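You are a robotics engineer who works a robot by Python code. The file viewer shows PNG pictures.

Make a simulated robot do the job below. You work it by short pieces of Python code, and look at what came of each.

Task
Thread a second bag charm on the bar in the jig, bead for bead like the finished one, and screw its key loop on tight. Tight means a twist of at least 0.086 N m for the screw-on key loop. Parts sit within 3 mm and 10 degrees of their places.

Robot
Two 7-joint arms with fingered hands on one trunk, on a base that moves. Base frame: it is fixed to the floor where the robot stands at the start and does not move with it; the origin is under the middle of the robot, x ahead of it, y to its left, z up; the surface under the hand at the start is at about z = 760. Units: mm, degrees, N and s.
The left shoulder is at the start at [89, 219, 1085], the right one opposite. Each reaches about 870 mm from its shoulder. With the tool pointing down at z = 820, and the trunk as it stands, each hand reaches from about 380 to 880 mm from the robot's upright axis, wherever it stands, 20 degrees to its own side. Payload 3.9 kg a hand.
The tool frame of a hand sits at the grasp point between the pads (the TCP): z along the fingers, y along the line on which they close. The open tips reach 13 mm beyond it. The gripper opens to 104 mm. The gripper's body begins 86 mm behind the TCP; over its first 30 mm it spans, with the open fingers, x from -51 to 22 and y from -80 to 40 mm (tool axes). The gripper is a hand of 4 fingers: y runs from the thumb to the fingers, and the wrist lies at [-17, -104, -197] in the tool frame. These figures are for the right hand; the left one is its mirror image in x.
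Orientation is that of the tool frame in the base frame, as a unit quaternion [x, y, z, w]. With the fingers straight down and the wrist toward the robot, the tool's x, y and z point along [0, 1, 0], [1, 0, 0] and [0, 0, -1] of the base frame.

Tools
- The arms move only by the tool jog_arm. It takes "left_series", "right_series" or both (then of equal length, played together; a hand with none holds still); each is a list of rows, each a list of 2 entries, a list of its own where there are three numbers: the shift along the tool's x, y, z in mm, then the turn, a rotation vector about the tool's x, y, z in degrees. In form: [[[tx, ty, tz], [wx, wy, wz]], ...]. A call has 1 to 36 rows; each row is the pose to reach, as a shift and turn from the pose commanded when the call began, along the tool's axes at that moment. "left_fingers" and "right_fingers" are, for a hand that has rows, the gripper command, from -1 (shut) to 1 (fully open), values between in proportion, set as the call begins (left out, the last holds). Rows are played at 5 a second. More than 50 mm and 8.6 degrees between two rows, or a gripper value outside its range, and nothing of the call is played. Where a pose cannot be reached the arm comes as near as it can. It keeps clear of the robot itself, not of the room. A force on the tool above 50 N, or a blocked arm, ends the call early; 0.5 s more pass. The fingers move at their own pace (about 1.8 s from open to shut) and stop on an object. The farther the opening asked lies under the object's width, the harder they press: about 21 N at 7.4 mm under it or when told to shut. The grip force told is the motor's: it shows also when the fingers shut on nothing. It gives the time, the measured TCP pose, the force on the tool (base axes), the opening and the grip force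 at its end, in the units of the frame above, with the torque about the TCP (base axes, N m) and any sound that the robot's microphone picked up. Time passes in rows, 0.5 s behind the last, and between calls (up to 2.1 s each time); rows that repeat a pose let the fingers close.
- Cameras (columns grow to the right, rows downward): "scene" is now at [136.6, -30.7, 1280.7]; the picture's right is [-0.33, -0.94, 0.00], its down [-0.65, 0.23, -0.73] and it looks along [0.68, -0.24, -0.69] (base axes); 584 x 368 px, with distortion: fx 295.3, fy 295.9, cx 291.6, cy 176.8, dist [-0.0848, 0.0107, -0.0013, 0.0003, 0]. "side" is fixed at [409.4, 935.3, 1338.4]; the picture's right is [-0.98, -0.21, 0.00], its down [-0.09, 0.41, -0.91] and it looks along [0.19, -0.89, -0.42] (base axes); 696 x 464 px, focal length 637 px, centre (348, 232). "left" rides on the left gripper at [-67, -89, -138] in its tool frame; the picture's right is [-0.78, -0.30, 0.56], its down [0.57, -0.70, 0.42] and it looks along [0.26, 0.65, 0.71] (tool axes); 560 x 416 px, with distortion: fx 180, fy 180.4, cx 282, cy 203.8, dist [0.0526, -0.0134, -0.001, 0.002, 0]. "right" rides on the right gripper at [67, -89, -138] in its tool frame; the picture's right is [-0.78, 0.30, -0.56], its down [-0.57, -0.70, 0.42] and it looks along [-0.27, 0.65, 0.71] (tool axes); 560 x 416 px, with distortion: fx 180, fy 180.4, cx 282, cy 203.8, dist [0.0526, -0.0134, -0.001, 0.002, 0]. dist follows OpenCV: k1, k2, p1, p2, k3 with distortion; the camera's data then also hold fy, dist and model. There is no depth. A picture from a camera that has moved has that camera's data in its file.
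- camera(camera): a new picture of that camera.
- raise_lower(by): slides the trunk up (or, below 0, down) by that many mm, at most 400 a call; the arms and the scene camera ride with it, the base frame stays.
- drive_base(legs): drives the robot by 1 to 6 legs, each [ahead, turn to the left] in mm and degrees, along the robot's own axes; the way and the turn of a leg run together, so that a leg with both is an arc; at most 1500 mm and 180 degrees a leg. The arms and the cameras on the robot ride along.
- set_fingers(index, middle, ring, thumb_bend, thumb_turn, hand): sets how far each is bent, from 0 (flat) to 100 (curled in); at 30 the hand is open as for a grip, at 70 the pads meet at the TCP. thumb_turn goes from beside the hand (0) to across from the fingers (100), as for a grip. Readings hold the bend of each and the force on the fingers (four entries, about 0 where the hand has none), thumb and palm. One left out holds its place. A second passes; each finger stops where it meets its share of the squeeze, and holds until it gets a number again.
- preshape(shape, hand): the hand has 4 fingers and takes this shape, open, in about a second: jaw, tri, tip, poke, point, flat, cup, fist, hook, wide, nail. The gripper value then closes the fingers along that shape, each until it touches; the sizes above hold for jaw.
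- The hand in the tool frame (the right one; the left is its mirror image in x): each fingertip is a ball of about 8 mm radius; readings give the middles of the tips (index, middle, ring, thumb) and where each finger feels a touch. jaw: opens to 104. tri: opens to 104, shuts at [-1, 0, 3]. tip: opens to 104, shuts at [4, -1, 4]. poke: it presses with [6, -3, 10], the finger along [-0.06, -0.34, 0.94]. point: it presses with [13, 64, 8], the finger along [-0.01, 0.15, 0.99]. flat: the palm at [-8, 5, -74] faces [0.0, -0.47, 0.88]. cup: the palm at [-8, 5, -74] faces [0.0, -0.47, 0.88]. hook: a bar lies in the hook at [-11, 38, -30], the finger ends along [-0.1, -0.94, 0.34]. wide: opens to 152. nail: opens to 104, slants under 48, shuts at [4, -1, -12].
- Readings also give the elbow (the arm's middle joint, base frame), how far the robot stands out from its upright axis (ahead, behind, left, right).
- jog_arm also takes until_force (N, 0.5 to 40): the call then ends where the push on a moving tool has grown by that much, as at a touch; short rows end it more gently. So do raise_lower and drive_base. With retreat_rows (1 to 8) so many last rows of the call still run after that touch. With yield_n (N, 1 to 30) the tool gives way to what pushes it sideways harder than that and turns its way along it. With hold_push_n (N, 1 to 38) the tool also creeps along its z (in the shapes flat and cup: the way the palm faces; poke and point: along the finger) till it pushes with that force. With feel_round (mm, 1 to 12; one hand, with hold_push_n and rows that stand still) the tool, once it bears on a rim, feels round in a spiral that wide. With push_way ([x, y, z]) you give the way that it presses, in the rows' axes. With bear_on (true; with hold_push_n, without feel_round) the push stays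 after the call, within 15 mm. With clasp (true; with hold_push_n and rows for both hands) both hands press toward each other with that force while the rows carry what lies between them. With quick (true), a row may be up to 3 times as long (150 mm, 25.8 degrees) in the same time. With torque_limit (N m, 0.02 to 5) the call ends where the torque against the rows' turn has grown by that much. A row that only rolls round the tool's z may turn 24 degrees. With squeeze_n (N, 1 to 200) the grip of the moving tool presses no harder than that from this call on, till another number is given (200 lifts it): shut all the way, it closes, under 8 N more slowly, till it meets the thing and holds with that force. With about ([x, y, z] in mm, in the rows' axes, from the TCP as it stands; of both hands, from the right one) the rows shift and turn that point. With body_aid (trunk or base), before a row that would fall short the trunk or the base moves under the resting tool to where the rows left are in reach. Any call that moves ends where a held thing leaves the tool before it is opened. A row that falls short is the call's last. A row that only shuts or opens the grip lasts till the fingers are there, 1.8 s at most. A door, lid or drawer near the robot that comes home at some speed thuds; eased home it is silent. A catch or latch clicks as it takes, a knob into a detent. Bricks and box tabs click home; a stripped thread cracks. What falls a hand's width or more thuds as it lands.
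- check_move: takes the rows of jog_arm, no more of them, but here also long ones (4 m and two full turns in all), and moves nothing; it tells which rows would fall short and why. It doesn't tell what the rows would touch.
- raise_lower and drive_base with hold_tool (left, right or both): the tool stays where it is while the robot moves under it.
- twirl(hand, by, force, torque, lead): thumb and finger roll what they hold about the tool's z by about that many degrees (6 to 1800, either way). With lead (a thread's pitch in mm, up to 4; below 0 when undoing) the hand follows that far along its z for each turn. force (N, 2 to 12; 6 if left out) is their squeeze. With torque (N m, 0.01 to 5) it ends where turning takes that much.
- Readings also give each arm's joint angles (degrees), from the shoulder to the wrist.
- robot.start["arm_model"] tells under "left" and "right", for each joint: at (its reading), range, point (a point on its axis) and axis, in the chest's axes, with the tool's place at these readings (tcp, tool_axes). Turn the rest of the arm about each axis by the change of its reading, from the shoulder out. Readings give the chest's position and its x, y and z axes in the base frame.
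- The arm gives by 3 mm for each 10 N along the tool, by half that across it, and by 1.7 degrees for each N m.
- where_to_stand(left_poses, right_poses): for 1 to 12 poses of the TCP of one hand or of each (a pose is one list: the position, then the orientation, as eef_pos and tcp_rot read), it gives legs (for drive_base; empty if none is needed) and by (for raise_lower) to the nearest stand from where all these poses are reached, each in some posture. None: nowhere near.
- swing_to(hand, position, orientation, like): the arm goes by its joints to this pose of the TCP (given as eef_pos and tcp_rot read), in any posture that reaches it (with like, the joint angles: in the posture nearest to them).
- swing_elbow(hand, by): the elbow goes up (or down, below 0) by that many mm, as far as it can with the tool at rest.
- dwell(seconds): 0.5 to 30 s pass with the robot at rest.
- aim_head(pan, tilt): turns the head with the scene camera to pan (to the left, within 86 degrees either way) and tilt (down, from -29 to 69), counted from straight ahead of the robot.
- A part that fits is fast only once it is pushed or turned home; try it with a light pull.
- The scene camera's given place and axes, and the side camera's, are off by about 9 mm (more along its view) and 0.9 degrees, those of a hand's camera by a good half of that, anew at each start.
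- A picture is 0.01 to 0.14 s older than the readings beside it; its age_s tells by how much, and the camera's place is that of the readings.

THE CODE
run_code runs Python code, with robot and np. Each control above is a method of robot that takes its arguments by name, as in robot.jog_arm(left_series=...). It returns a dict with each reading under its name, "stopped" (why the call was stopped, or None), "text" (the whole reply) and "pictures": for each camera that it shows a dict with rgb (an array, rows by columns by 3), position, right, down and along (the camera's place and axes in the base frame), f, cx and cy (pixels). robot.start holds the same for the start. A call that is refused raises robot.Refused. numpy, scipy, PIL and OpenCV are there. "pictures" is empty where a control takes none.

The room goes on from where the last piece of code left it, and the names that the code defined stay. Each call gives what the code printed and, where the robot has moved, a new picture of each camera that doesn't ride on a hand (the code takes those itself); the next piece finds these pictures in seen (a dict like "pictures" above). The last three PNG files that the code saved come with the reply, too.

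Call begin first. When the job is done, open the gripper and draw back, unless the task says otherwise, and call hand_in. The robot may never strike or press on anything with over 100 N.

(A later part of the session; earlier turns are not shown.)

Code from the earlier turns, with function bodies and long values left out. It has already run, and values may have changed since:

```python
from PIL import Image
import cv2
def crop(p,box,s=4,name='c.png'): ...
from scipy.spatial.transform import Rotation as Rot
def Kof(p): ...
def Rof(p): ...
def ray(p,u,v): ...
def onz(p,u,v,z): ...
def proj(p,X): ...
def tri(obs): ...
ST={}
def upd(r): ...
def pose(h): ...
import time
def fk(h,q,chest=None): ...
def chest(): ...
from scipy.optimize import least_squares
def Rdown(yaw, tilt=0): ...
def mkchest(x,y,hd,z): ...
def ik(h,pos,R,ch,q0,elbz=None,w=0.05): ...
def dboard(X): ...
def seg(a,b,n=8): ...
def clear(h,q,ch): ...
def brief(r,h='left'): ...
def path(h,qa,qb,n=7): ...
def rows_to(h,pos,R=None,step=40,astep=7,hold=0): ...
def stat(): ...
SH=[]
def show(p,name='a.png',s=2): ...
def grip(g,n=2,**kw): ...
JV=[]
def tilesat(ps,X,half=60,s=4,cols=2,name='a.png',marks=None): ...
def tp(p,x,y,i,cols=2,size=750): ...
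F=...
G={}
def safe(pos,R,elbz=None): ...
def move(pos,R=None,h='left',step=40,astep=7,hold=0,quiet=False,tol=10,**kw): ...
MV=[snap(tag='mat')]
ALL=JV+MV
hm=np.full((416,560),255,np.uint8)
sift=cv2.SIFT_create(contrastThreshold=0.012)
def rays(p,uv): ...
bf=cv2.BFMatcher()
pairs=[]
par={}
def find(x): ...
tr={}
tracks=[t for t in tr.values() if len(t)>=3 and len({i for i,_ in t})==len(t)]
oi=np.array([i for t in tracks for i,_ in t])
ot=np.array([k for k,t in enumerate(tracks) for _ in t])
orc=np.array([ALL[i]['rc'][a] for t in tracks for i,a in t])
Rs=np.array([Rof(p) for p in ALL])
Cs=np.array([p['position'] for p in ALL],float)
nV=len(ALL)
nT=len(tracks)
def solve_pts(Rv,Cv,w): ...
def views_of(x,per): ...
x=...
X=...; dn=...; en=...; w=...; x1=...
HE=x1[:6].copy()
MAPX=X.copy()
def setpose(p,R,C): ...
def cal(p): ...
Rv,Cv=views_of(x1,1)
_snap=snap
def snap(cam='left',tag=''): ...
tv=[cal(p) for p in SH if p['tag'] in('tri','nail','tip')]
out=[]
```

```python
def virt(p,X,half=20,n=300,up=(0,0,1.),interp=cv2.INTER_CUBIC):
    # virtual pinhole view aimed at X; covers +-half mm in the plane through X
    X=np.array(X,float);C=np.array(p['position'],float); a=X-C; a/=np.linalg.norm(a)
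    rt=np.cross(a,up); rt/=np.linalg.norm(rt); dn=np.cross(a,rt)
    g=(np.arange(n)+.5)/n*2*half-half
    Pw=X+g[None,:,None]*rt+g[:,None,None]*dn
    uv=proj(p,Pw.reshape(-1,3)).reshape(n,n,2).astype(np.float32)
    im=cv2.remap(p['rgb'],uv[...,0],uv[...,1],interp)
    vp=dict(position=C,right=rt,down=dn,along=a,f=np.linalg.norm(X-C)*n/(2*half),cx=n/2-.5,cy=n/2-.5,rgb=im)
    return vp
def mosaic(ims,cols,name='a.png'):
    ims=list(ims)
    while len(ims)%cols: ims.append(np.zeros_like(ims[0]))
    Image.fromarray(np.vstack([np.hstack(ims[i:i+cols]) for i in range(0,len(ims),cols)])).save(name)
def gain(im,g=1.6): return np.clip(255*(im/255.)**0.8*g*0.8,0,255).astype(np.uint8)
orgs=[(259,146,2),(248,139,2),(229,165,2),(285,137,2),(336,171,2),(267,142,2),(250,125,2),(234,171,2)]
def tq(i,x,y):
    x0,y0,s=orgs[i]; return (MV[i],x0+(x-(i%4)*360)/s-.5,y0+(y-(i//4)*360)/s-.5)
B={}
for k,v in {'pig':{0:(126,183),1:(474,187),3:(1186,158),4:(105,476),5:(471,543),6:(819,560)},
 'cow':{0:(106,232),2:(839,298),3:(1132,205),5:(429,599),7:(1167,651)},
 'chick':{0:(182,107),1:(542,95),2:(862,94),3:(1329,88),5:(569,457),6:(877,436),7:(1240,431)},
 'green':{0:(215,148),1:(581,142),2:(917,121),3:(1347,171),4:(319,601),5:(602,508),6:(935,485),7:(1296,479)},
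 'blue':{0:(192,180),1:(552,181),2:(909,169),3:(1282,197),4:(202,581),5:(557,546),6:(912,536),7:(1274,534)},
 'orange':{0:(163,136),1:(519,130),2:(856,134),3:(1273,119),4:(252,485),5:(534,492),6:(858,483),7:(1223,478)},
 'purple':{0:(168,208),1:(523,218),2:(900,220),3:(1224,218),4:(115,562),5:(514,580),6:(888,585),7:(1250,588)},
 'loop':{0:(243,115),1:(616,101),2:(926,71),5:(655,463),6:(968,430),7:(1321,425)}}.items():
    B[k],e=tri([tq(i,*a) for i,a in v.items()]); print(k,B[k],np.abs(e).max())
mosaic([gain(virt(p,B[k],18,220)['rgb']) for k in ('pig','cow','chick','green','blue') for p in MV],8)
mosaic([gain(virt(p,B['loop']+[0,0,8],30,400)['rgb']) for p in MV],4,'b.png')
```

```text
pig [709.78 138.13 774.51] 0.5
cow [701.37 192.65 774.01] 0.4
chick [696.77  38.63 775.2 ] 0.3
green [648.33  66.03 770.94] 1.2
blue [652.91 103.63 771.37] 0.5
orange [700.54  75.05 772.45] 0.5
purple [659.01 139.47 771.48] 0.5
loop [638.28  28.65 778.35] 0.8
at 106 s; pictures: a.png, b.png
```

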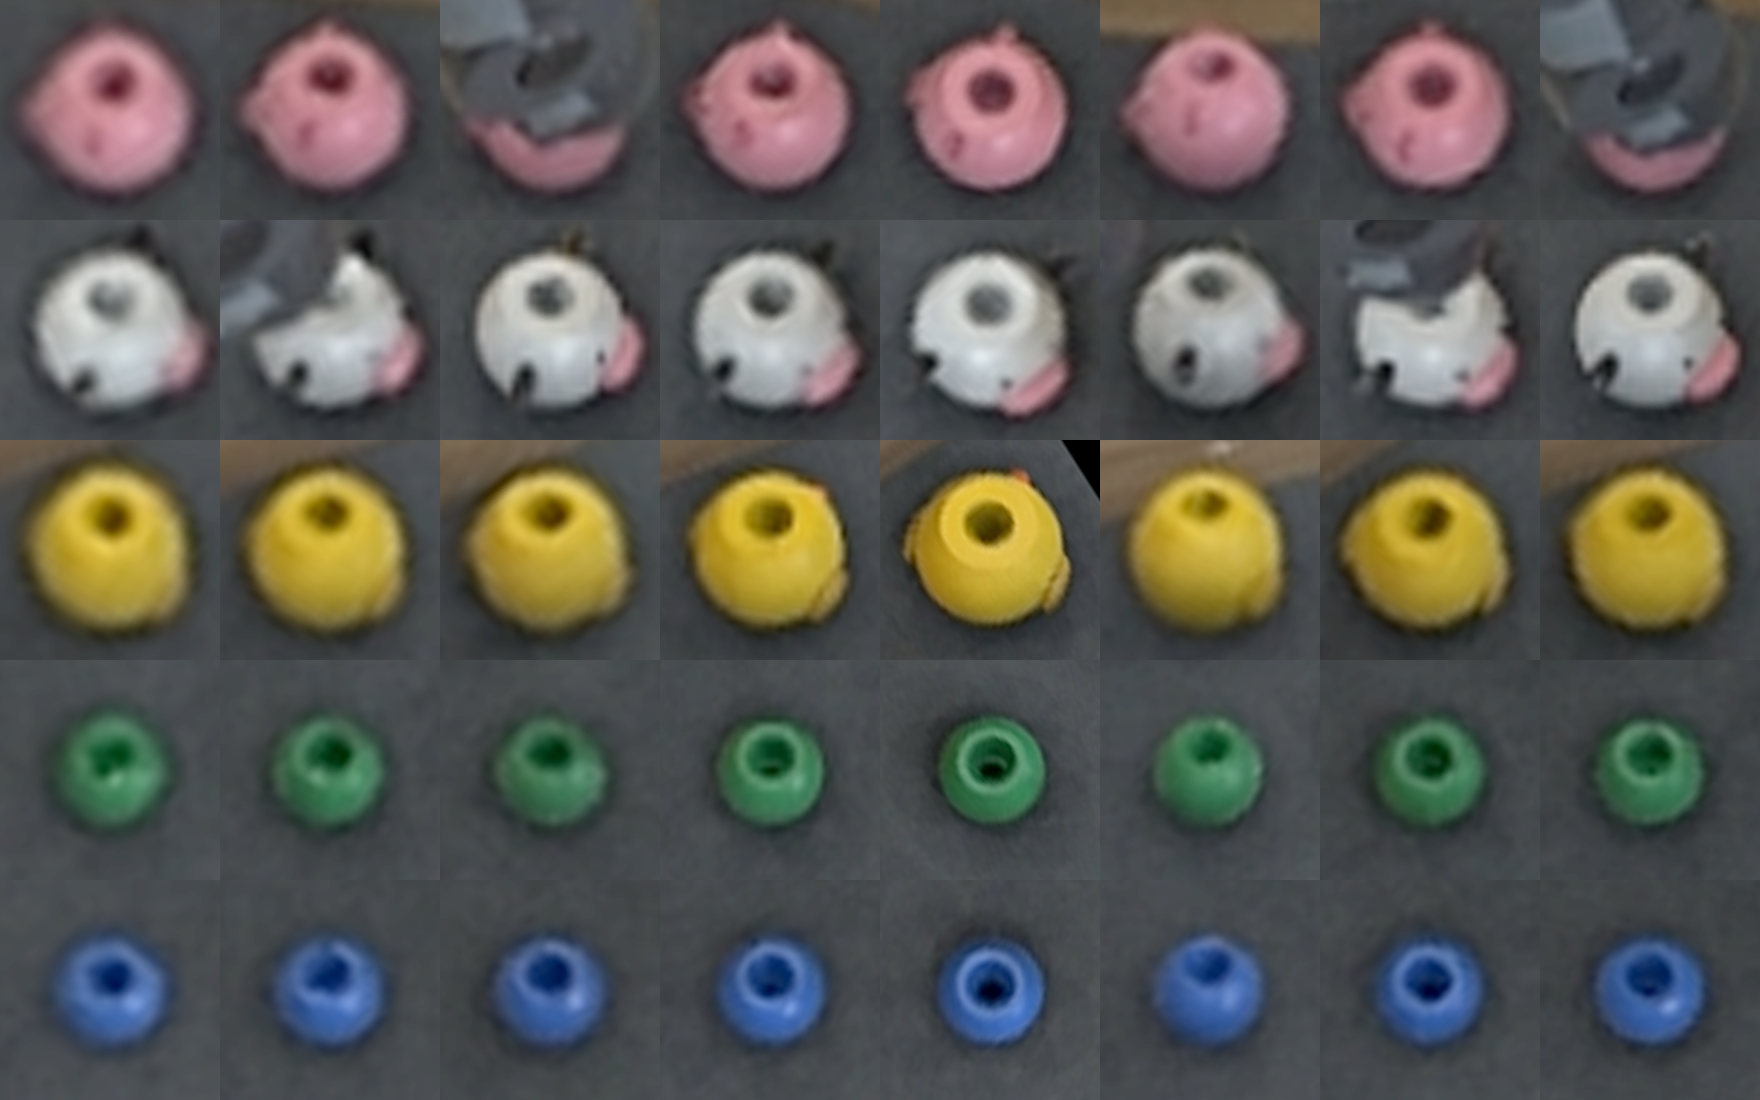

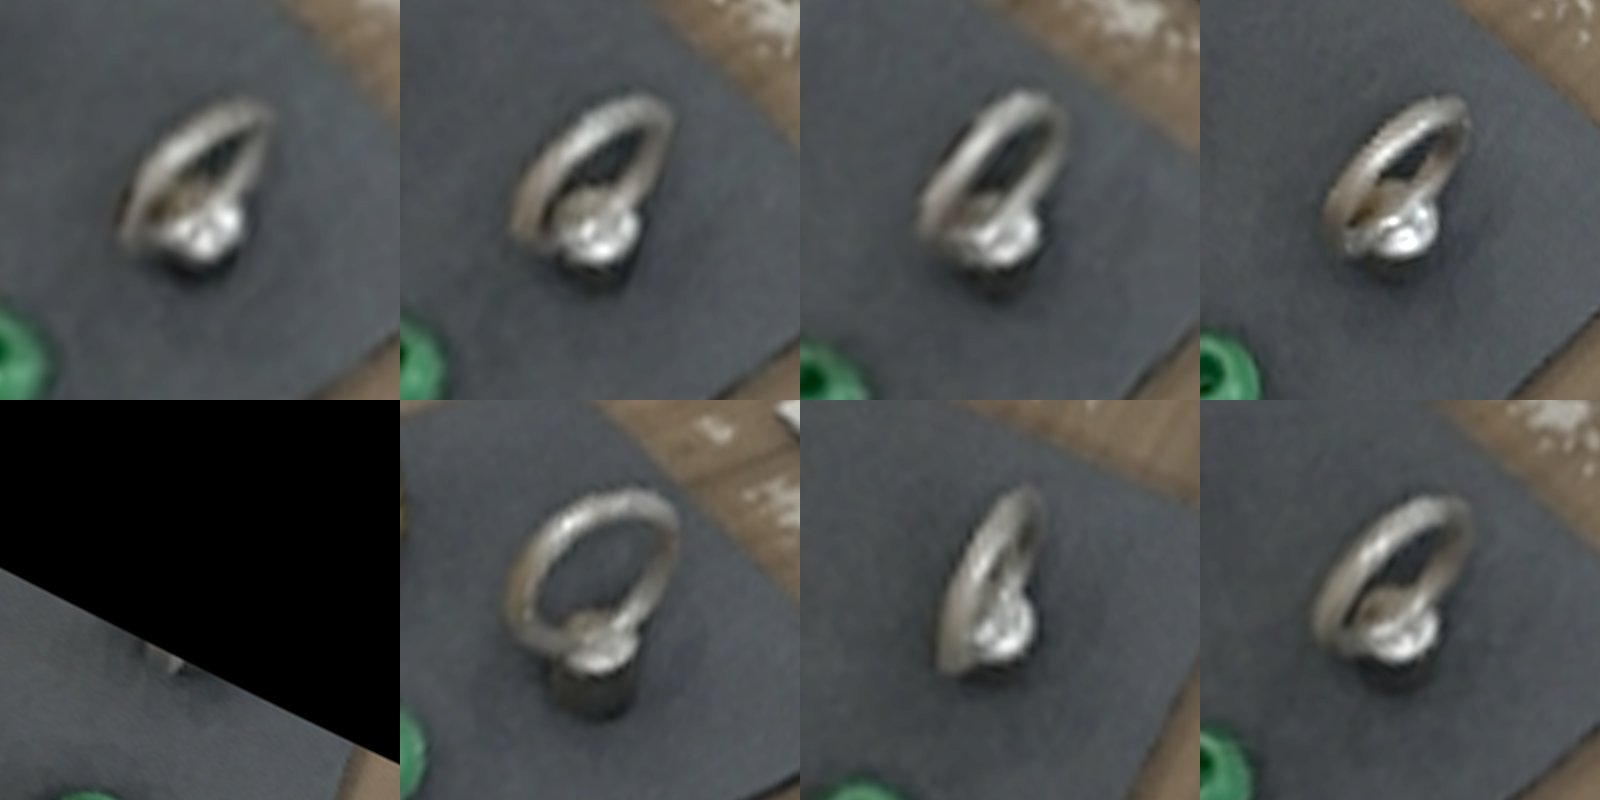

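```python
from scipy.ndimage import map_coordinates,gaussian_filter1d
def edgepts(p,X,r,angs=np.arange(0,360,6),w=2.5,thr=6):
    X=np.array(X,float);C=p['position']; a=X-C; a/=np.linalg.norm(a)
    rt=np.cross(a,[0,0,1.]); rt/=np.linalg.norm(rt); dn=np.cross(a,rt)
    rr=np.arange(r-w-1,r+w+1.01,0.1); out=[]
    img=p['rgb'].astype(float)
    for t in np.radians(angs):
        d=np.cos(t)*rt-np.sin(t)*dn
        Pw=X+rr[:,None]*d; uv=proj(p,Pw)
        if uv.min()<1 or uv[:,0].max()>img.shape[1]-2 or uv[:,1].max()>img.shape[0]-2: continue
        c=np.array([map_coordinates(img[...,k],[uv[:,1],uv[:,0]],order=1) for k in range(3)])
        g=np.linalg.norm(gaussian_filter1d(c,5,axis=1,order=1),axis=0)*10
        k=10+np.argmax(g[10:-10])
        if g[k]>thr and 10<k<len(g)-11: v=Pw[k]-C; out.append(v/np.linalg.norm(v))
    return np.array(out).reshape(-1,3)
def fitsphere(ps,X,r,fixr=False,**kw):
    x=np.r_[X,r]
    for it in range(2):
        E=[(p['position'],edgepts(p,x[:3],x[3],**kw)) for p in ps]
        def f(x): return np.concatenate([np.linalg.norm(np.cross(e,x[:3]-C),axis=1)-(r if fixr else x[3]) for C,e in E if len(e)])
        s=least_squares(f,x,loss='cauchy',f_scale=0.25); x=s.x
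    return x,np.median(abs(s.fun))
use={'pig':[1,3,4,5,6],'cow':[2,3,4,5,7],'chick':[1,2,3,4,5,6,7],'green':range(1,8),'blue':range(1,8),'orange':range(1,8),'purple':range(1,8)}
RAD={}
for k,v in use.items():
    x,m=fitsphere([MV[i] for i in v],B[k],12.5 if k in('pig','cow','chick') else 8.7); print(k,x,m); B[k]=x[:3];RAD[k]=x[3]
def sph(p,X,r,n=360):
    # unwrap sphere surface: azimuth (deg, base frame) x elevation
    az=np.radians(np.arange(0,360,360/n)); el=np.radians(np.linspace(60,-40,n*100//360))
    N=np.stack([np.cos(el)[:,None]*np.cos(az),np.cos(el)[:,None]*np.sin(az),np.sin(el)[:,None]*np.ones_like(az)],-1)
    Pw=X+r*N; uv=proj(p,Pw.reshape(-1,3)).reshape(*Pw.shape[:2],2).astype(np.float32)
    im=cv2.remap(p['rgb'],uv[...,0],uv[...,1],cv2.INTER_CUBIC); a=p['position']-X; a/=np.linalg.norm(a)
    im[(N@a)<0.05]=0
    for d in range(0,360,30): cv2.line(im,(d*n//360,0),(d*n//360,8),(0,255,0),1); cv2.putText(im,str(d),(d*n//360+2,20),0,0.4,(0,255,0),1)
    return im
mosaic([gain(sph(MV[i],B[k],RAD[k],720)) for k,ii in (('pig',(3,4,5,6)),('cow',(3,4,5,7)),('chick',(3,4,6,7))) for i in ii],2)
```

```text
pig [709.36 137.89 774.75  12.08] 0.21190262680532257
cow [701.02 192.53 774.44  12.14] 0.20150031634566368
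chick [697.54  38.48 774.09  12.24] 0.2915005839313043
green [647.89  66.26 770.77   8.25] 0.27078886566869365
blue [652.53 103.72 771.66   8.23] 0.2798388747038061
orange [700.75  75.15 771.85   8.39] 0.21453482306995575
purple [659.03 139.45 771.26   8.24] 0.2949139743471445
at 106 s; pictures: a.png
```

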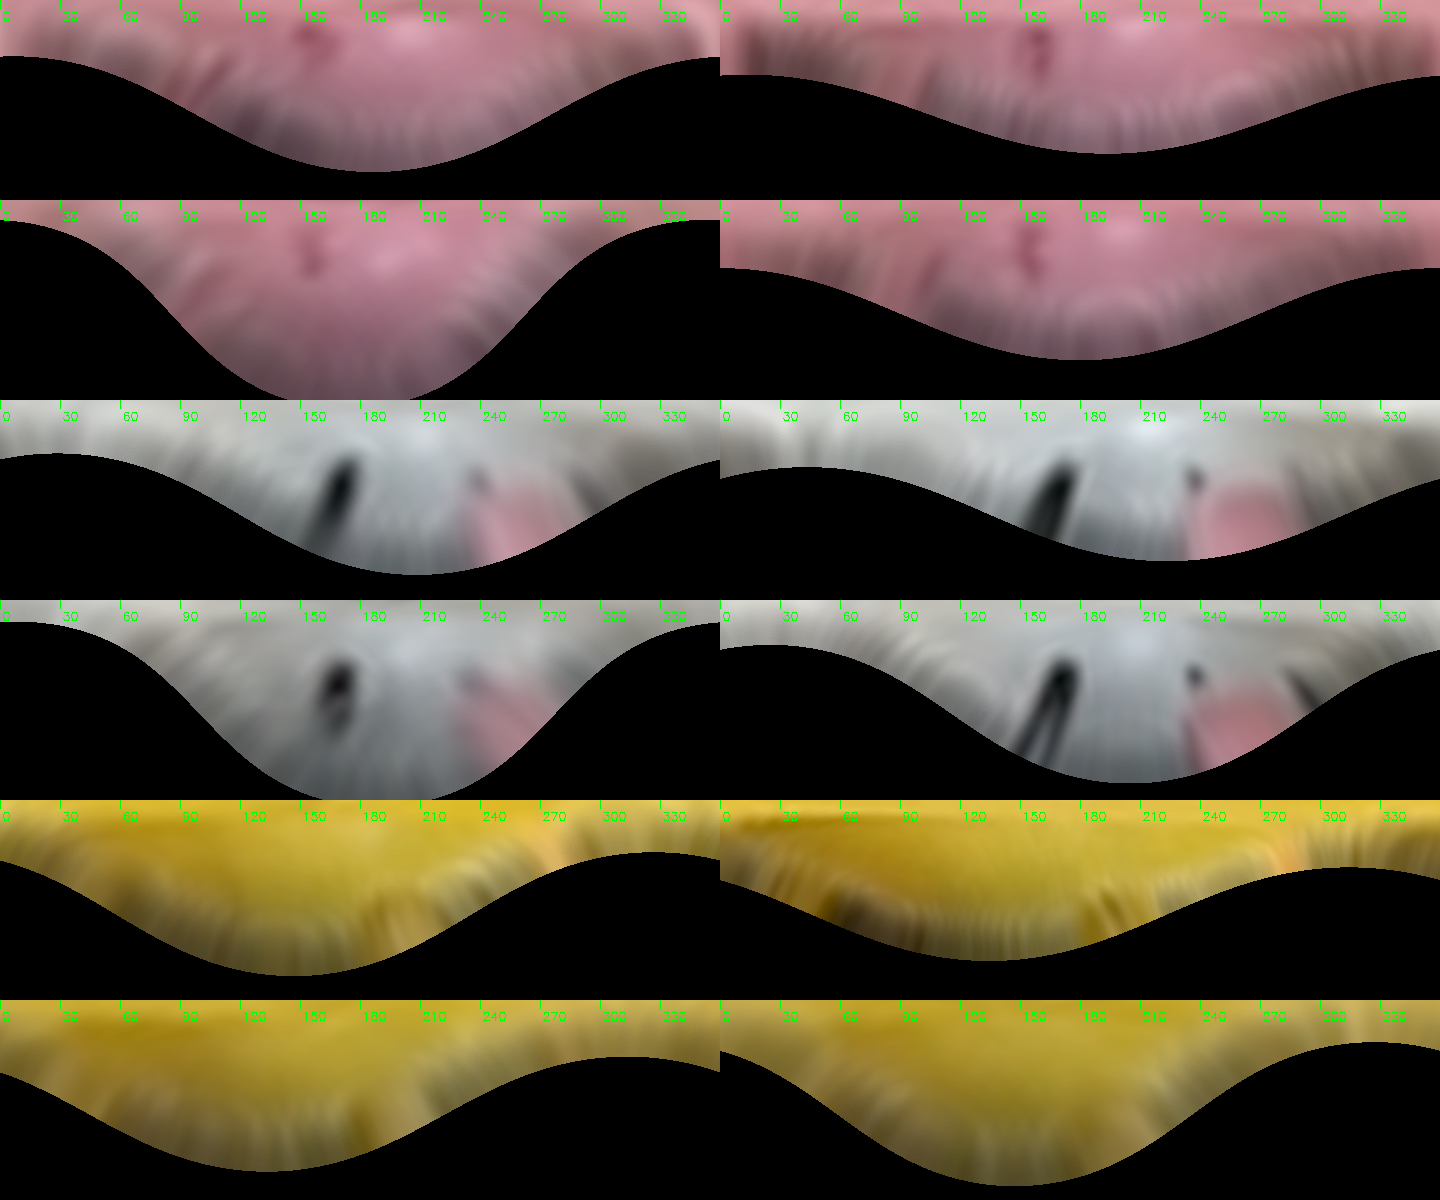

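```python
vs=[JV[i] for i in (4,5,6,7,9,10,11,12)]
mosaic([gain(virt(p,[474,-686,865],75,440)['rgb'],1.3) for p in vs],4)
mosaic([gain(virt(p,[494.3,-588,860],60,440)['rgb'],1.3) for p in vs],4,'b.png')
mosaic([gain(virt(p,[494.3,-588,892],12,440)['rgb'],1.3) for p in vs],4,'c.png')
```

```text
at 106 s; pictures: a.png, b.png, c.png
```

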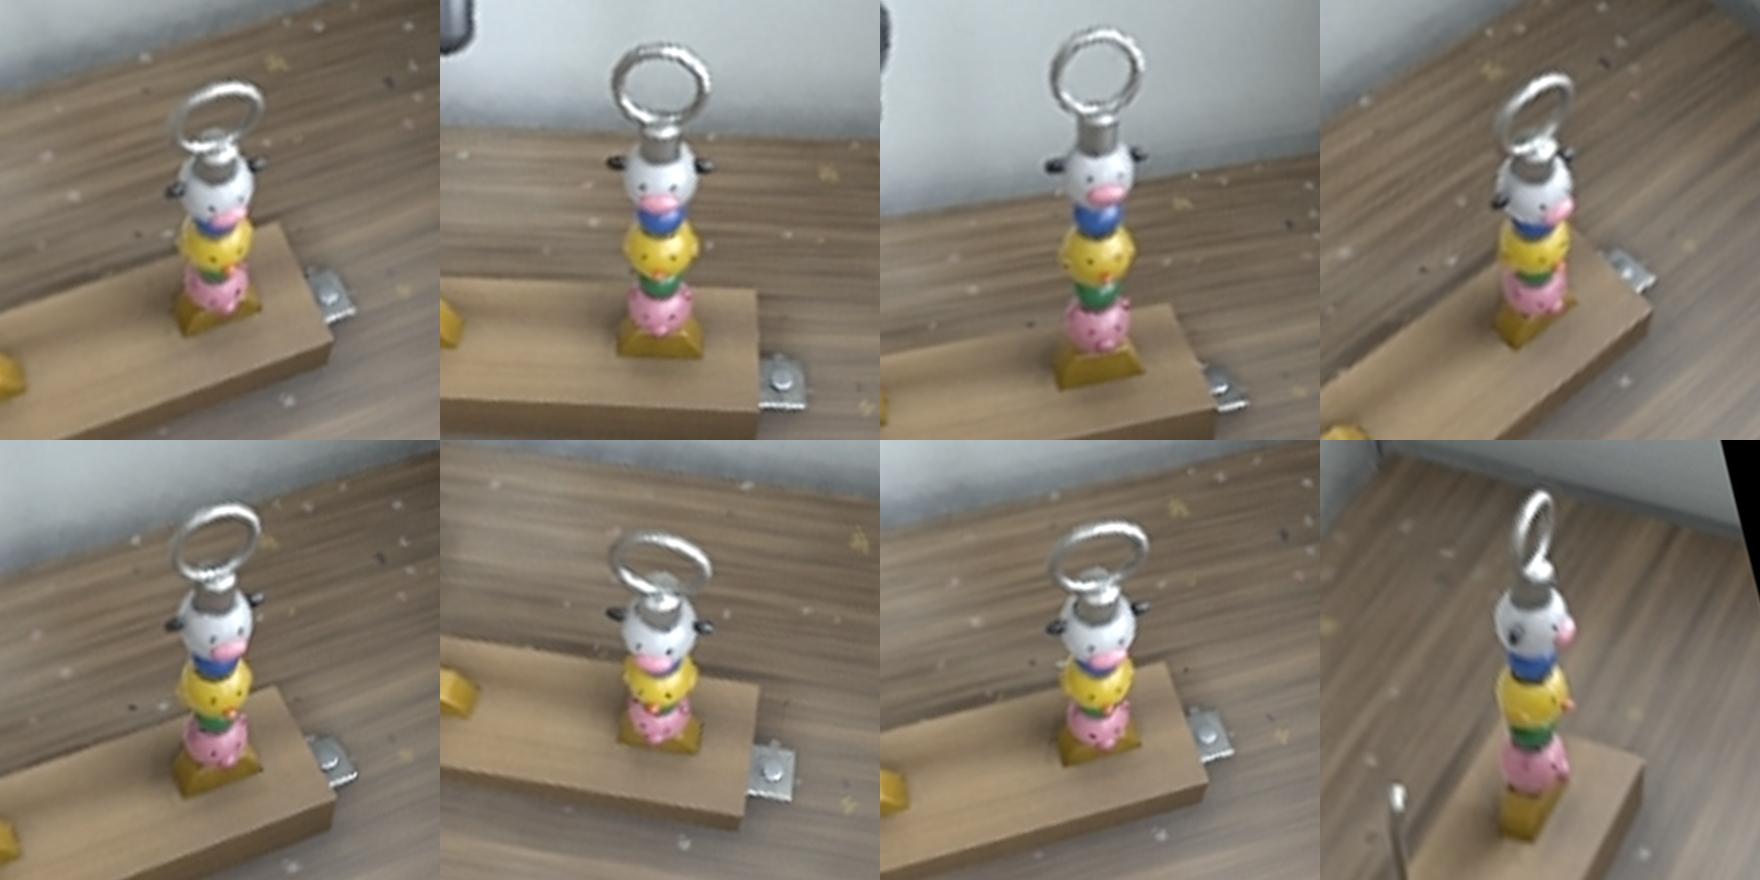

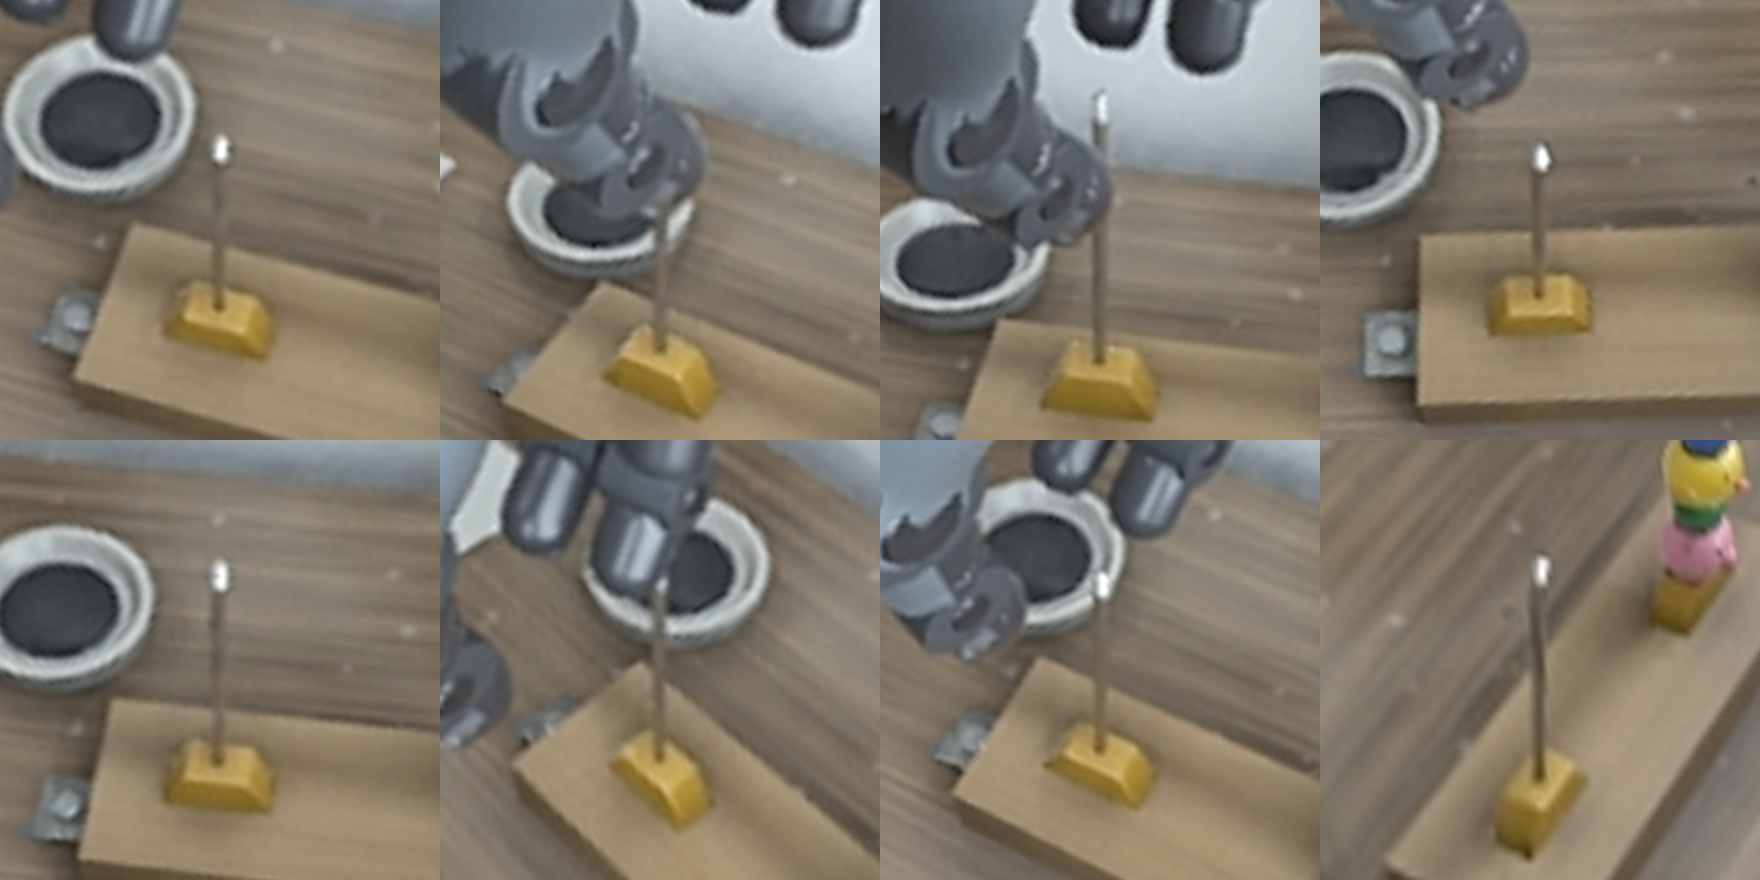

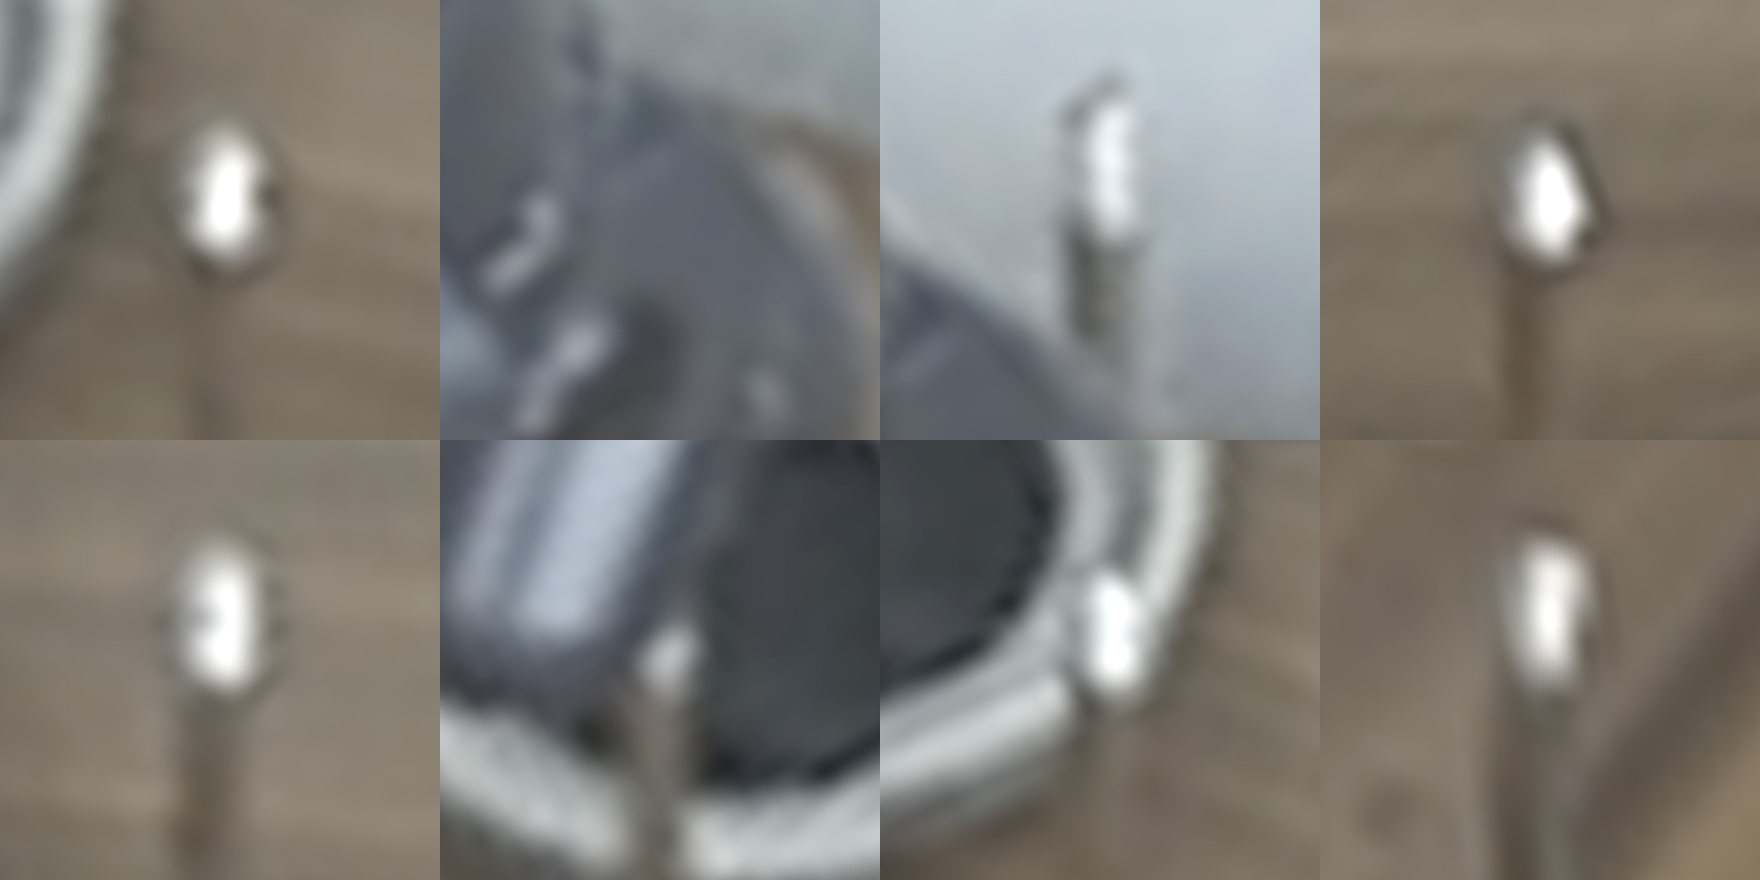

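```python
BAR=np.array([494.4,-587.9,899.])
def servo(pos,R=None,tol=0.45,n=4,quiet=True,**kw):
    for i in range(n):
        r=move(pos,R,hold=1,quiet=True,**kw)
        p0,R0=pose('left'); e=np.array(pos)-p0; a=0 if R is None else np.degrees((R0.inv()*R).magnitude())
        if np.abs(e).max()<tol and a<0.4: break
    print('servo',i+1,'err',e,round(a,2),'F',r['left_force']); return r
def tipsw(): 
    p0,R0=pose('left'); return p0+R0.apply(np.array(ST['left_fingertips']))
def overlay(p,X,half=35,n=600,spheres=(),tips=True,g=1.5,pts=()):
    vp=virt(p,X,half,n); im=gain(vp['rgb'],g).copy()
    S_=list(spheres)
    if tips: S_+=[(p['tcp']+p['Rt'].apply(t),8) for t in p['tips'][[0,1,3]]]
    for c,rr in S_:
        u,v=proj(vp,c); cv2.circle(im,(int(u*16),int(v*16)),int(16*rr*vp['f']/np.linalg.norm(c-vp['position'])),(255,0,0),1,cv2.LINE_AA,4)
    for c in pts:
        u,v=proj(vp,c); cv2.drawMarker(im,(int(round(u)),int(round(v))),(0,255,0),cv2.MARKER_CROSS,9,1)
    return im
r=grip(-0.3,3); print(r['left_opening'],r['left_fingertips'])
R=Rdown(-42); 
tgt=B['pig']-R.apply([1.2,0.5,3.3])
servo(tgt+[0,0,40],R); stat()
p=snap(); x,m=fitsphere([p]+[MV[i] for i in use['pig']],B['pig'],12.1); print(x,m)
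mosaic([overlay(p,B['pig']+[0,0,20],45,spheres=[(B['pig'],12.1)])],1)
```

```text
36.6 [[-9.2, 26.3, 4.2], [10.8, 25.7, 3.3], [29.7, -6.8, -54.0], [0.4, -26.9, 3.6]]
servo 4 err [ 0.89  1.03 -1.25] 0.16 F [-0.3, -0.4, -0.1]
q [1.5, 68.3, -5.6, 71.5, 95.2, -49.9, -42.9] elb [304.7, 192.8, 1112.5] chest z 1221.0 {'upper': 320, 'fore': 185, 'wrist': 159, 'cam': 136, 'hand': 173}
[709.34 137.85 774.58  12.07] 0.2161471439450633
at 110 s; pictures: scene, side, a.png
```

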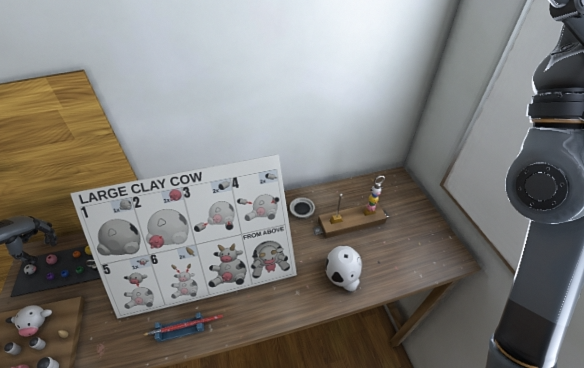

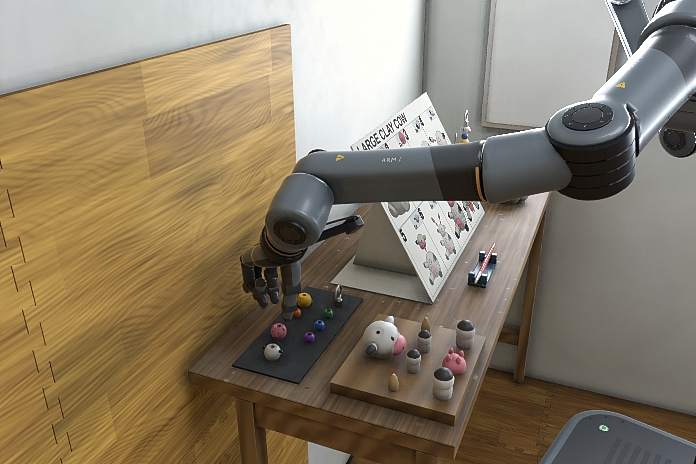

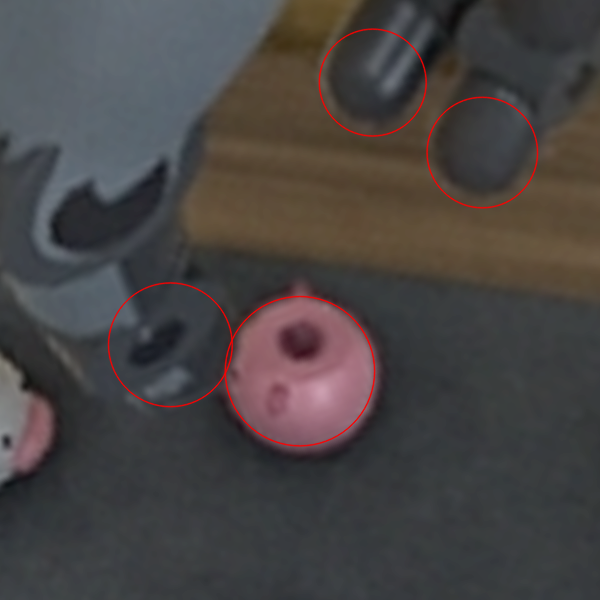

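```python
def rel(d,w=(0,0,0),hold=1,n=1,**kw):
    # shift d in base axes from the commanded pose; w rotvec in base axes (deg)
    p0,R0=pose('left'); dt=R0.inv().apply(np.array(d,float)); wt=R0.inv().apply(np.array(w,float))
    rows=[[(dt*i/n).tolist(),(wt*i/n).tolist()] for i in range(1,n+1)]
    return upd(robot.jog_arm(left_series=rows+[rows[-1]]*hold,**kw))
def seen_xy(p,X,r):
    E=edgepts(p,X,r); C=p['position']
    s=least_squares(lambda x:np.linalg.norm(np.cross(E,np.r_[x,X[2]]-C),axis=1)-r,X[:2],loss='cauchy',f_scale=0.25)
    return np.r_[s.x,X[2]]
last=pose('left')[0]
for d,hold in [((0,0,0),1),((0,0,0),1),((0,0,0),4),((1,0,0),1),((1,0,0),1),((1,0,0),1),((-1,0,0),1),((-1,0,0),1),((-1,0,0),1),((0,1,0),1),((0,1,0),1),((0,-1,0),1),((0,-1,0),1),((0,0,-1),1),((0,0,-1),1),((0,0,1),1),((0,0,1),1),((0,0,0),4)]:
    r=rel(d,hold=hold); p0=pose('left')[0]; p=snap()
    print(d,p0-last,p0,'bead seen',seen_xy(p,B['pig'],12.1)[:2]-B['pig'][:2],r['chest position'][2],r['left_elbow']); last=p0
```

```text
(0, 0, 0) [ 0.1  0.1 -0.3] [707.4 136.4 819. ] bead seen [-0.53 -0.36] 1221.0 [304.7, 192.8, 1112.5]
(0, 0, 0) [ 0.  -0.1  0. ] [707.4 136.3 819. ] bead seen [-0.54 -0.31] 1221.0 [304.7, 192.8, 1112.5]
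(0, 0, 0) [0. 0. 0.] [707.4 136.3 819. ] bead seen [-0.52 -0.38] 1221.0 [304.7, 192.8, 1112.5]
(1, 0, 0) [ 2.   1.9 -0.3] [709.4 138.2 818.7] bead seen [-0.29 -0.48] 1221.0 [303.5, 195.8, 1113.5]
(1, 0, 0) [ 0.2  0.1 -0.4] [709.6 138.3 818.3] bead seen [-0.27 -0.42] 1221.0 [305.8, 193.0, 1108.5]
(1, 0, 0) [ 3.3 -1.1  0.3] [712.9 137.2 818.6] bead seen [-0.28  0.3 ] 1221.0 [309.1, 193.2, 1109.7]
(-1, 0, 0) [-1.6 -0.8  0.1] [711.3 136.4 818.7] bead seen [-1.34 -0.46] 1221.0 [306.6, 194.6, 1112.2]
(-1, 0, 0) [-1.2  0.   0.7] [710.1 136.4 819.4] bead seen [-0.02 -0.1 ] 1221.0 [304.9, 195.0, 1112.6]
(-1, 0, 0) [-2.1 -1.  -1. ] [708.  135.4 818.4] bead seen [-0.62 -0.25] 1221.0 [302.8, 196.3, 1110.4]
(0, 1, 0) [-0.6  1.   0.2] [707.4 136.4 818.6] bead seen [0.32 1.72] 1221.0 [302.8, 196.3, 1110.4]
(0, 1, 0) [-0.7  1.6  0.4] [706.7 138.  819. ] bead seen [-1.82 -0.64] 1221.0 [302.8, 196.3, 1110.4]
(0, -1, 0) [ 1.5 -1.5 -0.1] [708.2 136.5 818.9] bead seen [ 0.2  -0.59] 1221.0 [300.1, 192.9, 1110.6]
(0, -1, 0) [ 0.3 -2.3 -0.5] [708.5 134.2 818.4] bead seen [0.66 0.74] 1221.0 [300.0, 193.6, 1111.0]
(0, 0, -1) [0.  0.4 0. ] [708.5 134.6 818.4] bead seen [0.66 0.73] 1221.0 [303.1, 197.6, 1113.2]
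(0, 0, -1) [ 0.3  0.1 -2. ] [708.8 134.7 816.4] bead seen [-2.16  0.75] 1221.0 [301.3, 193.9, 1108.7]
(0, 0, 1) [-0.8  0.7  1.4] [708.  135.4 817.8] bead seen [0.41 0.06] 1221.0 [304.7, 196.0, 1110.2]
(0, 0, 1) [1.7 0.9 1.2] [709.7 136.3 819. ] bead seen [ 0.35 -1.31] 1221.0 [304.1, 194.7, 1113.7]
(0, 0, 0) [-0.1  0.  -0.2] [709.6 136.3 818.8] bead seen [ 0.33 -1.25] 1221.0 [304.1, 194.7, 1113.7]
at 120 s; pictures: scene, side
```

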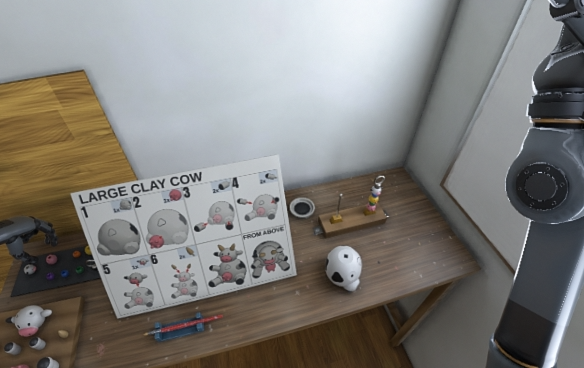

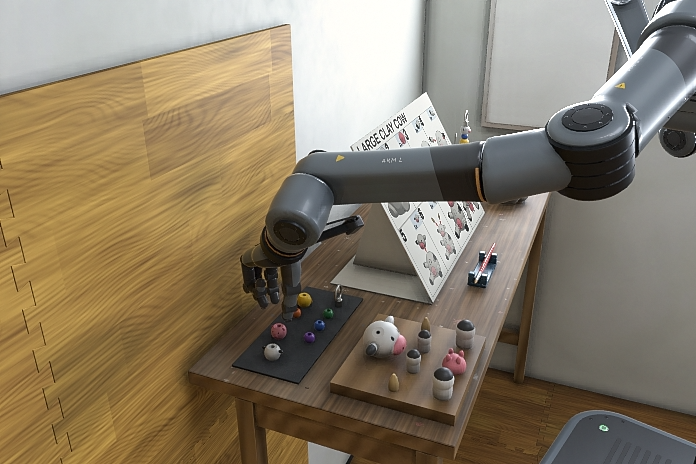

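```python
LS=[p for p in SH if p['cam']=='left']
for p in LS:
    if 'raw' not in p: cal(p)
ct=np.array([p['Rt'].inv().apply(p['raw'][1]-p['tcp']) for p in LS]); Rct=Rot.from_matrix(np.array([p['Rt'].inv().as_matrix()@p['raw'][0] for p in LS]))
print(ct.mean(0),ct.std(0),np.degrees((Rct*Rct.mean().inv()).as_rotvec().std(0)))
CT0=ct.mean(0);RCT0=Rct.mean().as_matrix()
def feats(p):
    if 'kp' in p: return
    g=cv2.cvtColor(p['rgb'],cv2.COLOR_RGB2GRAY); g=cv2.createCLAHE(2.0,(4,4)).apply(g)
    kp,de=sift.detectAndCompute(g,hm); p['kp']=np.array([k.pt for k in kp])-0.25; p['de']=np.sqrt(de/de.sum(1,keepdims=True)); p['ks']=np.array([k.size for k in kp]); p['rc']=rays(p,p['kp'])
def buildmap(views,HE0,excl=()):
    global oi,ot,orc,Rs,Cs,nV,nT,HE,MAP
    for p in views: feats(p)
    par={}
    def find(x):
        while par.setdefault(x,x)!=x: x=par[x]
        return x
    for i in range(len(views)):
        for j in range(i+1,len(views)):
            a,b=views[i],views[j]; bl=b['position']-a['position']
            if np.linalg.norm(bl)>420: continue
            ms=np.array([(m.queryIdx,m.trainIdx) for m,n in bf.knnMatch(a['de'],b['de'],k=2) if m.distance<0.8*n.distance and a['ks'][m.queryIdx]<9]).reshape(-1,2)
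            ra=a['rc'][ms[:,0]]@Rof(a).T; rb=b['rc'][ms[:,1]]@Rof(b).T
            n=np.cross(ra,bl); n/=np.linalg.norm(n,axis=1,keepdims=True); e=abs((n*rb).sum(1))*180
            c=(ra*rb).sum(1); s1=((ra@bl)-c*(rb@bl))/(1-c*c+1e-9); s2=(c*(ra@bl)-(rb@bl))/(1-c*c+1e-9)
            ok=(e<1.8)&(s1>60)&(s2>60)&(s1<600)&(s2<600)&(c<0.999)
            for u,v in ms[ok]: par[find((i,u))]=find((j,v))
    tr={}
    for x in list(par): tr.setdefault(find(x),[]).append(x)
    tracks=[t for t in tr.values() if len(t)>=3 and len({i for i,_ in t})==len(t)]
    oi=np.array([i for t in tracks for i,_ in t]); ot=np.array([k for k,t in enumerate(tracks) for _ in t]); orc=np.array([views[i]['rc'][a] for t in tracks for i,a in t])
    Rs=np.array([p['raw'][0] for p in views]); Cs=np.array([p['raw'][1] for p in views]); nV=len(views); nT=len(tracks)
    x1=np.r_[HE0,np.zeros(6*nV)]; w=np.ones(len(oi)); dn=np.full(len(oi),300.)
    for it in range(4):
        X,e,dn=solve_pts(*views_of(x1,1),w*(300/dn)**2); w=1/(1+(np.linalg.norm(e,axis=1)/(3/(it+1)))**2)**2
    for sc in (.8,.5,.4,.4):
        f=lambda x:np.r_[(solve_pts(*views_of(x,1),w*(300/dn)**2)[1]*np.sqrt(w)[:,None]).ravel()/0.25,(x[6:].reshape(nV,6)/[.7,.7,.7,.12,.12,.12]).ravel()]
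        s=least_squares(f,x1,max_nfev=4); x1=s.x
        X,e,dn=solve_pts(*views_of(x1,1),w*(300/dn)**2); en=np.linalg.norm(e,axis=1); w=1/(1+(en/sc)**2)**2
    print('HE',x1[:6],'+-',np.sqrt(np.diag(np.linalg.inv(s.jac.T@s.jac))[:6]),'med',np.median(en),'perview',x1[6:].reshape(nV,6).std(0),nT)
    HE=x1[:6].copy(); Rv,Cv=views_of(x1,1)
    for i,p in enumerate(views): setpose(p,Rv[i],Cv[i])
    good=(en<0.7)&(np.bincount(ot,en<0.7)[ot]>=3)
    de=np.array([views[i]['de'][a] for t in tracks for i,a in t])
    MAP=dict(X=X[ot][good],de=de[good],id=ot[good])
    return x1
t0=time.time(); x1=buildmap(ALL+[LS[-1],LS[-19]],HE); print(time.time()-t0)
def toolpose(p):
    Rct=RCT0@Rot.from_rotvec(np.radians(HE[3:])).as_matrix(); ctt=CT0+RCT0@HE[:3]
    Rt=Rof(p)@Rct.T; return p['position']-Rt@ctt,Rot.from_matrix(Rt)
def loc(p,verbose=False):
    feats(p); cal(p); R0,C0=Rof(p),p['position'].copy()
    d=MAP['X']-C0; d=(d/np.linalg.norm(d,axis=1,keepdims=True))@R0
    near=(p['rc']@d.T)>np.cos(3/180); sim=np.where(near,p['de']@MAP['de'].T,0); j=sim.argmax(1); ok=sim.max(1)>0.87
    dyn=np.array(DYN); 
    if len(dyn): ok&=np.linalg.norm(MAP['X'][j][:,None]-dyn[None],axis=2).min(1)>24
    Xm=MAP['X'][j[ok]]; rc=p['rc'][ok]
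    x=np.zeros(6); w=np.ones(len(Xm))
    def res(x):
        d=Xm-(C0+x[:3]); d/=np.linalg.norm(d,axis=1,keepdims=True)
        return (d-rc@(Rot.from_rotvec(np.radians(x[3:])).as_matrix()@R0).T)*180
    for sc in (1.5,.8,.5,.4,.4):
        w=1/(1+(np.linalg.norm(res(x),axis=1)/sc)**2)**2
        s=least_squares(lambda x:np.r_[(res(x)*np.sqrt(w)[:,None]).ravel()/0.25,x/[.7,.7,.7,.12,.12,.12]],x); x=s.x
    setpose(p,Rot.from_rotvec(np.radians(x[3:])).as_matrix()@R0,C0+x[:3])
    p['tcp'],p['Rt']=toolpose(p); p['nin']=int((w>.25).sum())
    if verbose: print('loc',p['nin'],x)
    return p
DYN=[B[k] for k in ('pig','cow','chick','green','blue','loop')]
last=None
for p in LS[-18:]:
    loc(p); print(p['nin'],p['tcp'],p['tcp']-last if last is not None else '',seen_xy(p,B['pig'],12.1)[:2]); last=p['tcp']
```

```text
[ -67.41  -89.67 -138.8 ] [0.97 0.81 0.8 ] [0.11 0.06 0.06]
HE [ 4.92 -9.74 -7.86 -0.05  0.46  0.18] +- [0.69 0.67 0.94 0.09 0.08 0.09] med 0.17085816641164162 perview [0.46 0.45 0.37 0.04 0.06 0.04] 1378
36.209635496139526
98 [708.79 136.28 819.24]  [709.26 137.33]
96 [708.72 136.22 819.27] [-0.07 -0.06  0.03] [709.21 137.41]
110 [708.76 136.23 819.31] [0.04 0.   0.03] [709.29 137.36]
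95 [709.85 135.89 819.18] [ 1.09 -0.34 -0.12] [709.12 137.42]
94 [710.06 135.97 818.84] [ 0.22  0.08 -0.35] [709.21 137.43]
91 [711.56 136.38 818.22] [ 1.5   0.41 -0.61] [709.3  137.46]
89 [711.27 135.34 819.27] [-0.29 -1.04  1.05] [709.27 137.36]
90 [710.45 135.9  819.38] [-0.82  0.56  0.11] [709.27 137.44]
96 [709.14 135.31 819.13] [-1.31 -0.59 -0.25] [709.28 137.32]
109 [708.41 136.01 818.82] [-0.73  0.7  -0.31] [709.32 137.39]
94 [707.99 137.46 818.79] [-0.43  1.44 -0.03] [709.33 137.5 ]
100 [707.72 136.58 818.69] [-0.26 -0.88 -0.1 ] [709.34 137.43]
96 [707.92 134.19 818.34] [ 0.2  -2.39 -0.35] [709.35 137.35]
89 [707.88 134.52 818.4 ] [-0.04  0.34  0.06] [709.32 137.37]
109 [707.98 134.46 816.87] [ 0.11 -0.07 -1.53] [709.23 137.36]
92 [708.7  135.4  817.92] [0.71 0.94 1.05] [709.37 137.38]
95 [708.81 135.46 818.82] [0.11 0.06 0.9 ] [709.29 137.42]
140 [708.7  135.38 818.67] [-0.11 -0.07 -0.15] [709.24 137.34]
at 120 s; pictures: none, as the robot has not moved
```

```python
for k,v in use.items():
    x,m=fitsphere([MV[i] for i in v]+([LS[-1]] if k!='cow' else []),B[k],RAD[k]); print(k,x,round(m,2)); B[k]=x[:3];RAD[k]=x[3]
for k in ('tip','barbase'):
    X_,e=tri([tp(dict(JV[i],org=o),*a,i) for i,(a,o) in enumerate(zip(F[k],[(297,171,5),(247,157,5),(262,191,5),(304,151,5)])) if a]); print(k,X_)
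def look(): return loc(snap())
def vservo(pos,R,tol=0.4,n=6,g=0.8,quiet=False,ztol=None):
    p=look(); ztol=ztol or tol
    for i in range(n):
        e=np.array(pos)-p['tcp']; w=np.degrees((R*p['Rt'].inv()).as_rotvec())
        if np.abs(e[:2]).max()<tol and abs(e[2])<ztol and np.linalg.norm(w)<0.5: break
        k=1 if np.linalg.norm(e)>3 else g
        if np.linalg.norm(w)<0.35: w=w*0
        r=rel(e*k,w,n=max(1,int(np.ceil(np.linalg.norm(e)/8)),int(np.ceil(np.linalg.norm(w)/5))))
        if r['stopped']: print(r['text']); raise RuntimeError
        p=look()
    if not quiet: print('vservo',i,'nin',p['nin'],'err',np.array(pos)-p['tcp'],np.degrees((R*p['Rt'].inv()).as_rotvec()),'F',ST['left_force'],'ff',ST['left_finger forces'])
    return p
R=Rdown(-42); tgt=B['pig']-R.apply([1.2,0.5,3.0])
p=vservo(tgt+[0,0,12],R,tol=0.8)
p1=vservo(tgt+[0,0,3],R,tol=0.6)
p=vservo(tgt,R)
print(p['Rt'].inv().apply(B['pig']-p['tcp']),p['tips'])
mosaic([overlay(q,B['pig'],40,spheres=[(B['pig'],12.1)]) for q in (p1,p)],2)
```

```text
pig [709.08 137.56 775.26  12.07] 0.21
cow [700.86 192.23 774.96  12.12] 0.2
chick [697.18  38.3  774.8   12.17] 0.23
green [647.8   65.99 771.14   8.3 ] 0.21
blue [652.35 103.46 772.05   8.19] 0.29
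orange [700.54  74.97 772.35   8.4 ] 0.21
purple [658.87 139.17 771.72   8.22] 0.29
tip [ 494.44 -588.27  894.43]
barbase [ 495.02 -588.09  803.96]
vservo 1 nin 66 err [-0.1  -0.53  0.33] [0.18 0.05 0.05] F [-0.4, -0.2, 0.6] ff [0.0, 0.1, 0.1, 0.1, 0.0, 0.1]
vservo 3 nin 38 err [ 0.05  0.47 -0.1 ] [ 0.16 -0.05  0.02] F [0.1, 0.3, 0.2] ff [0.0, 0.0, 0.0, 0.0, 0.1, 0.0]
vservo 3 nin 40 err [-0.07  0.29  0.12] [ 0.21 -0.05  0.02] F [-0.4, 0.7, 0.4] ff [0.0, 0.0, 0.1, 0.1, 0.1, 0.1]
[1.38 0.25 2.88] [[ -9.2  26.3   4.2]
 [ 10.8  25.7   3.3]
 [ 29.7  -6.8 -54. ]
 [  0.4 -26.9   3.6]]
at 125 s; pictures: scene, side, a.png
```

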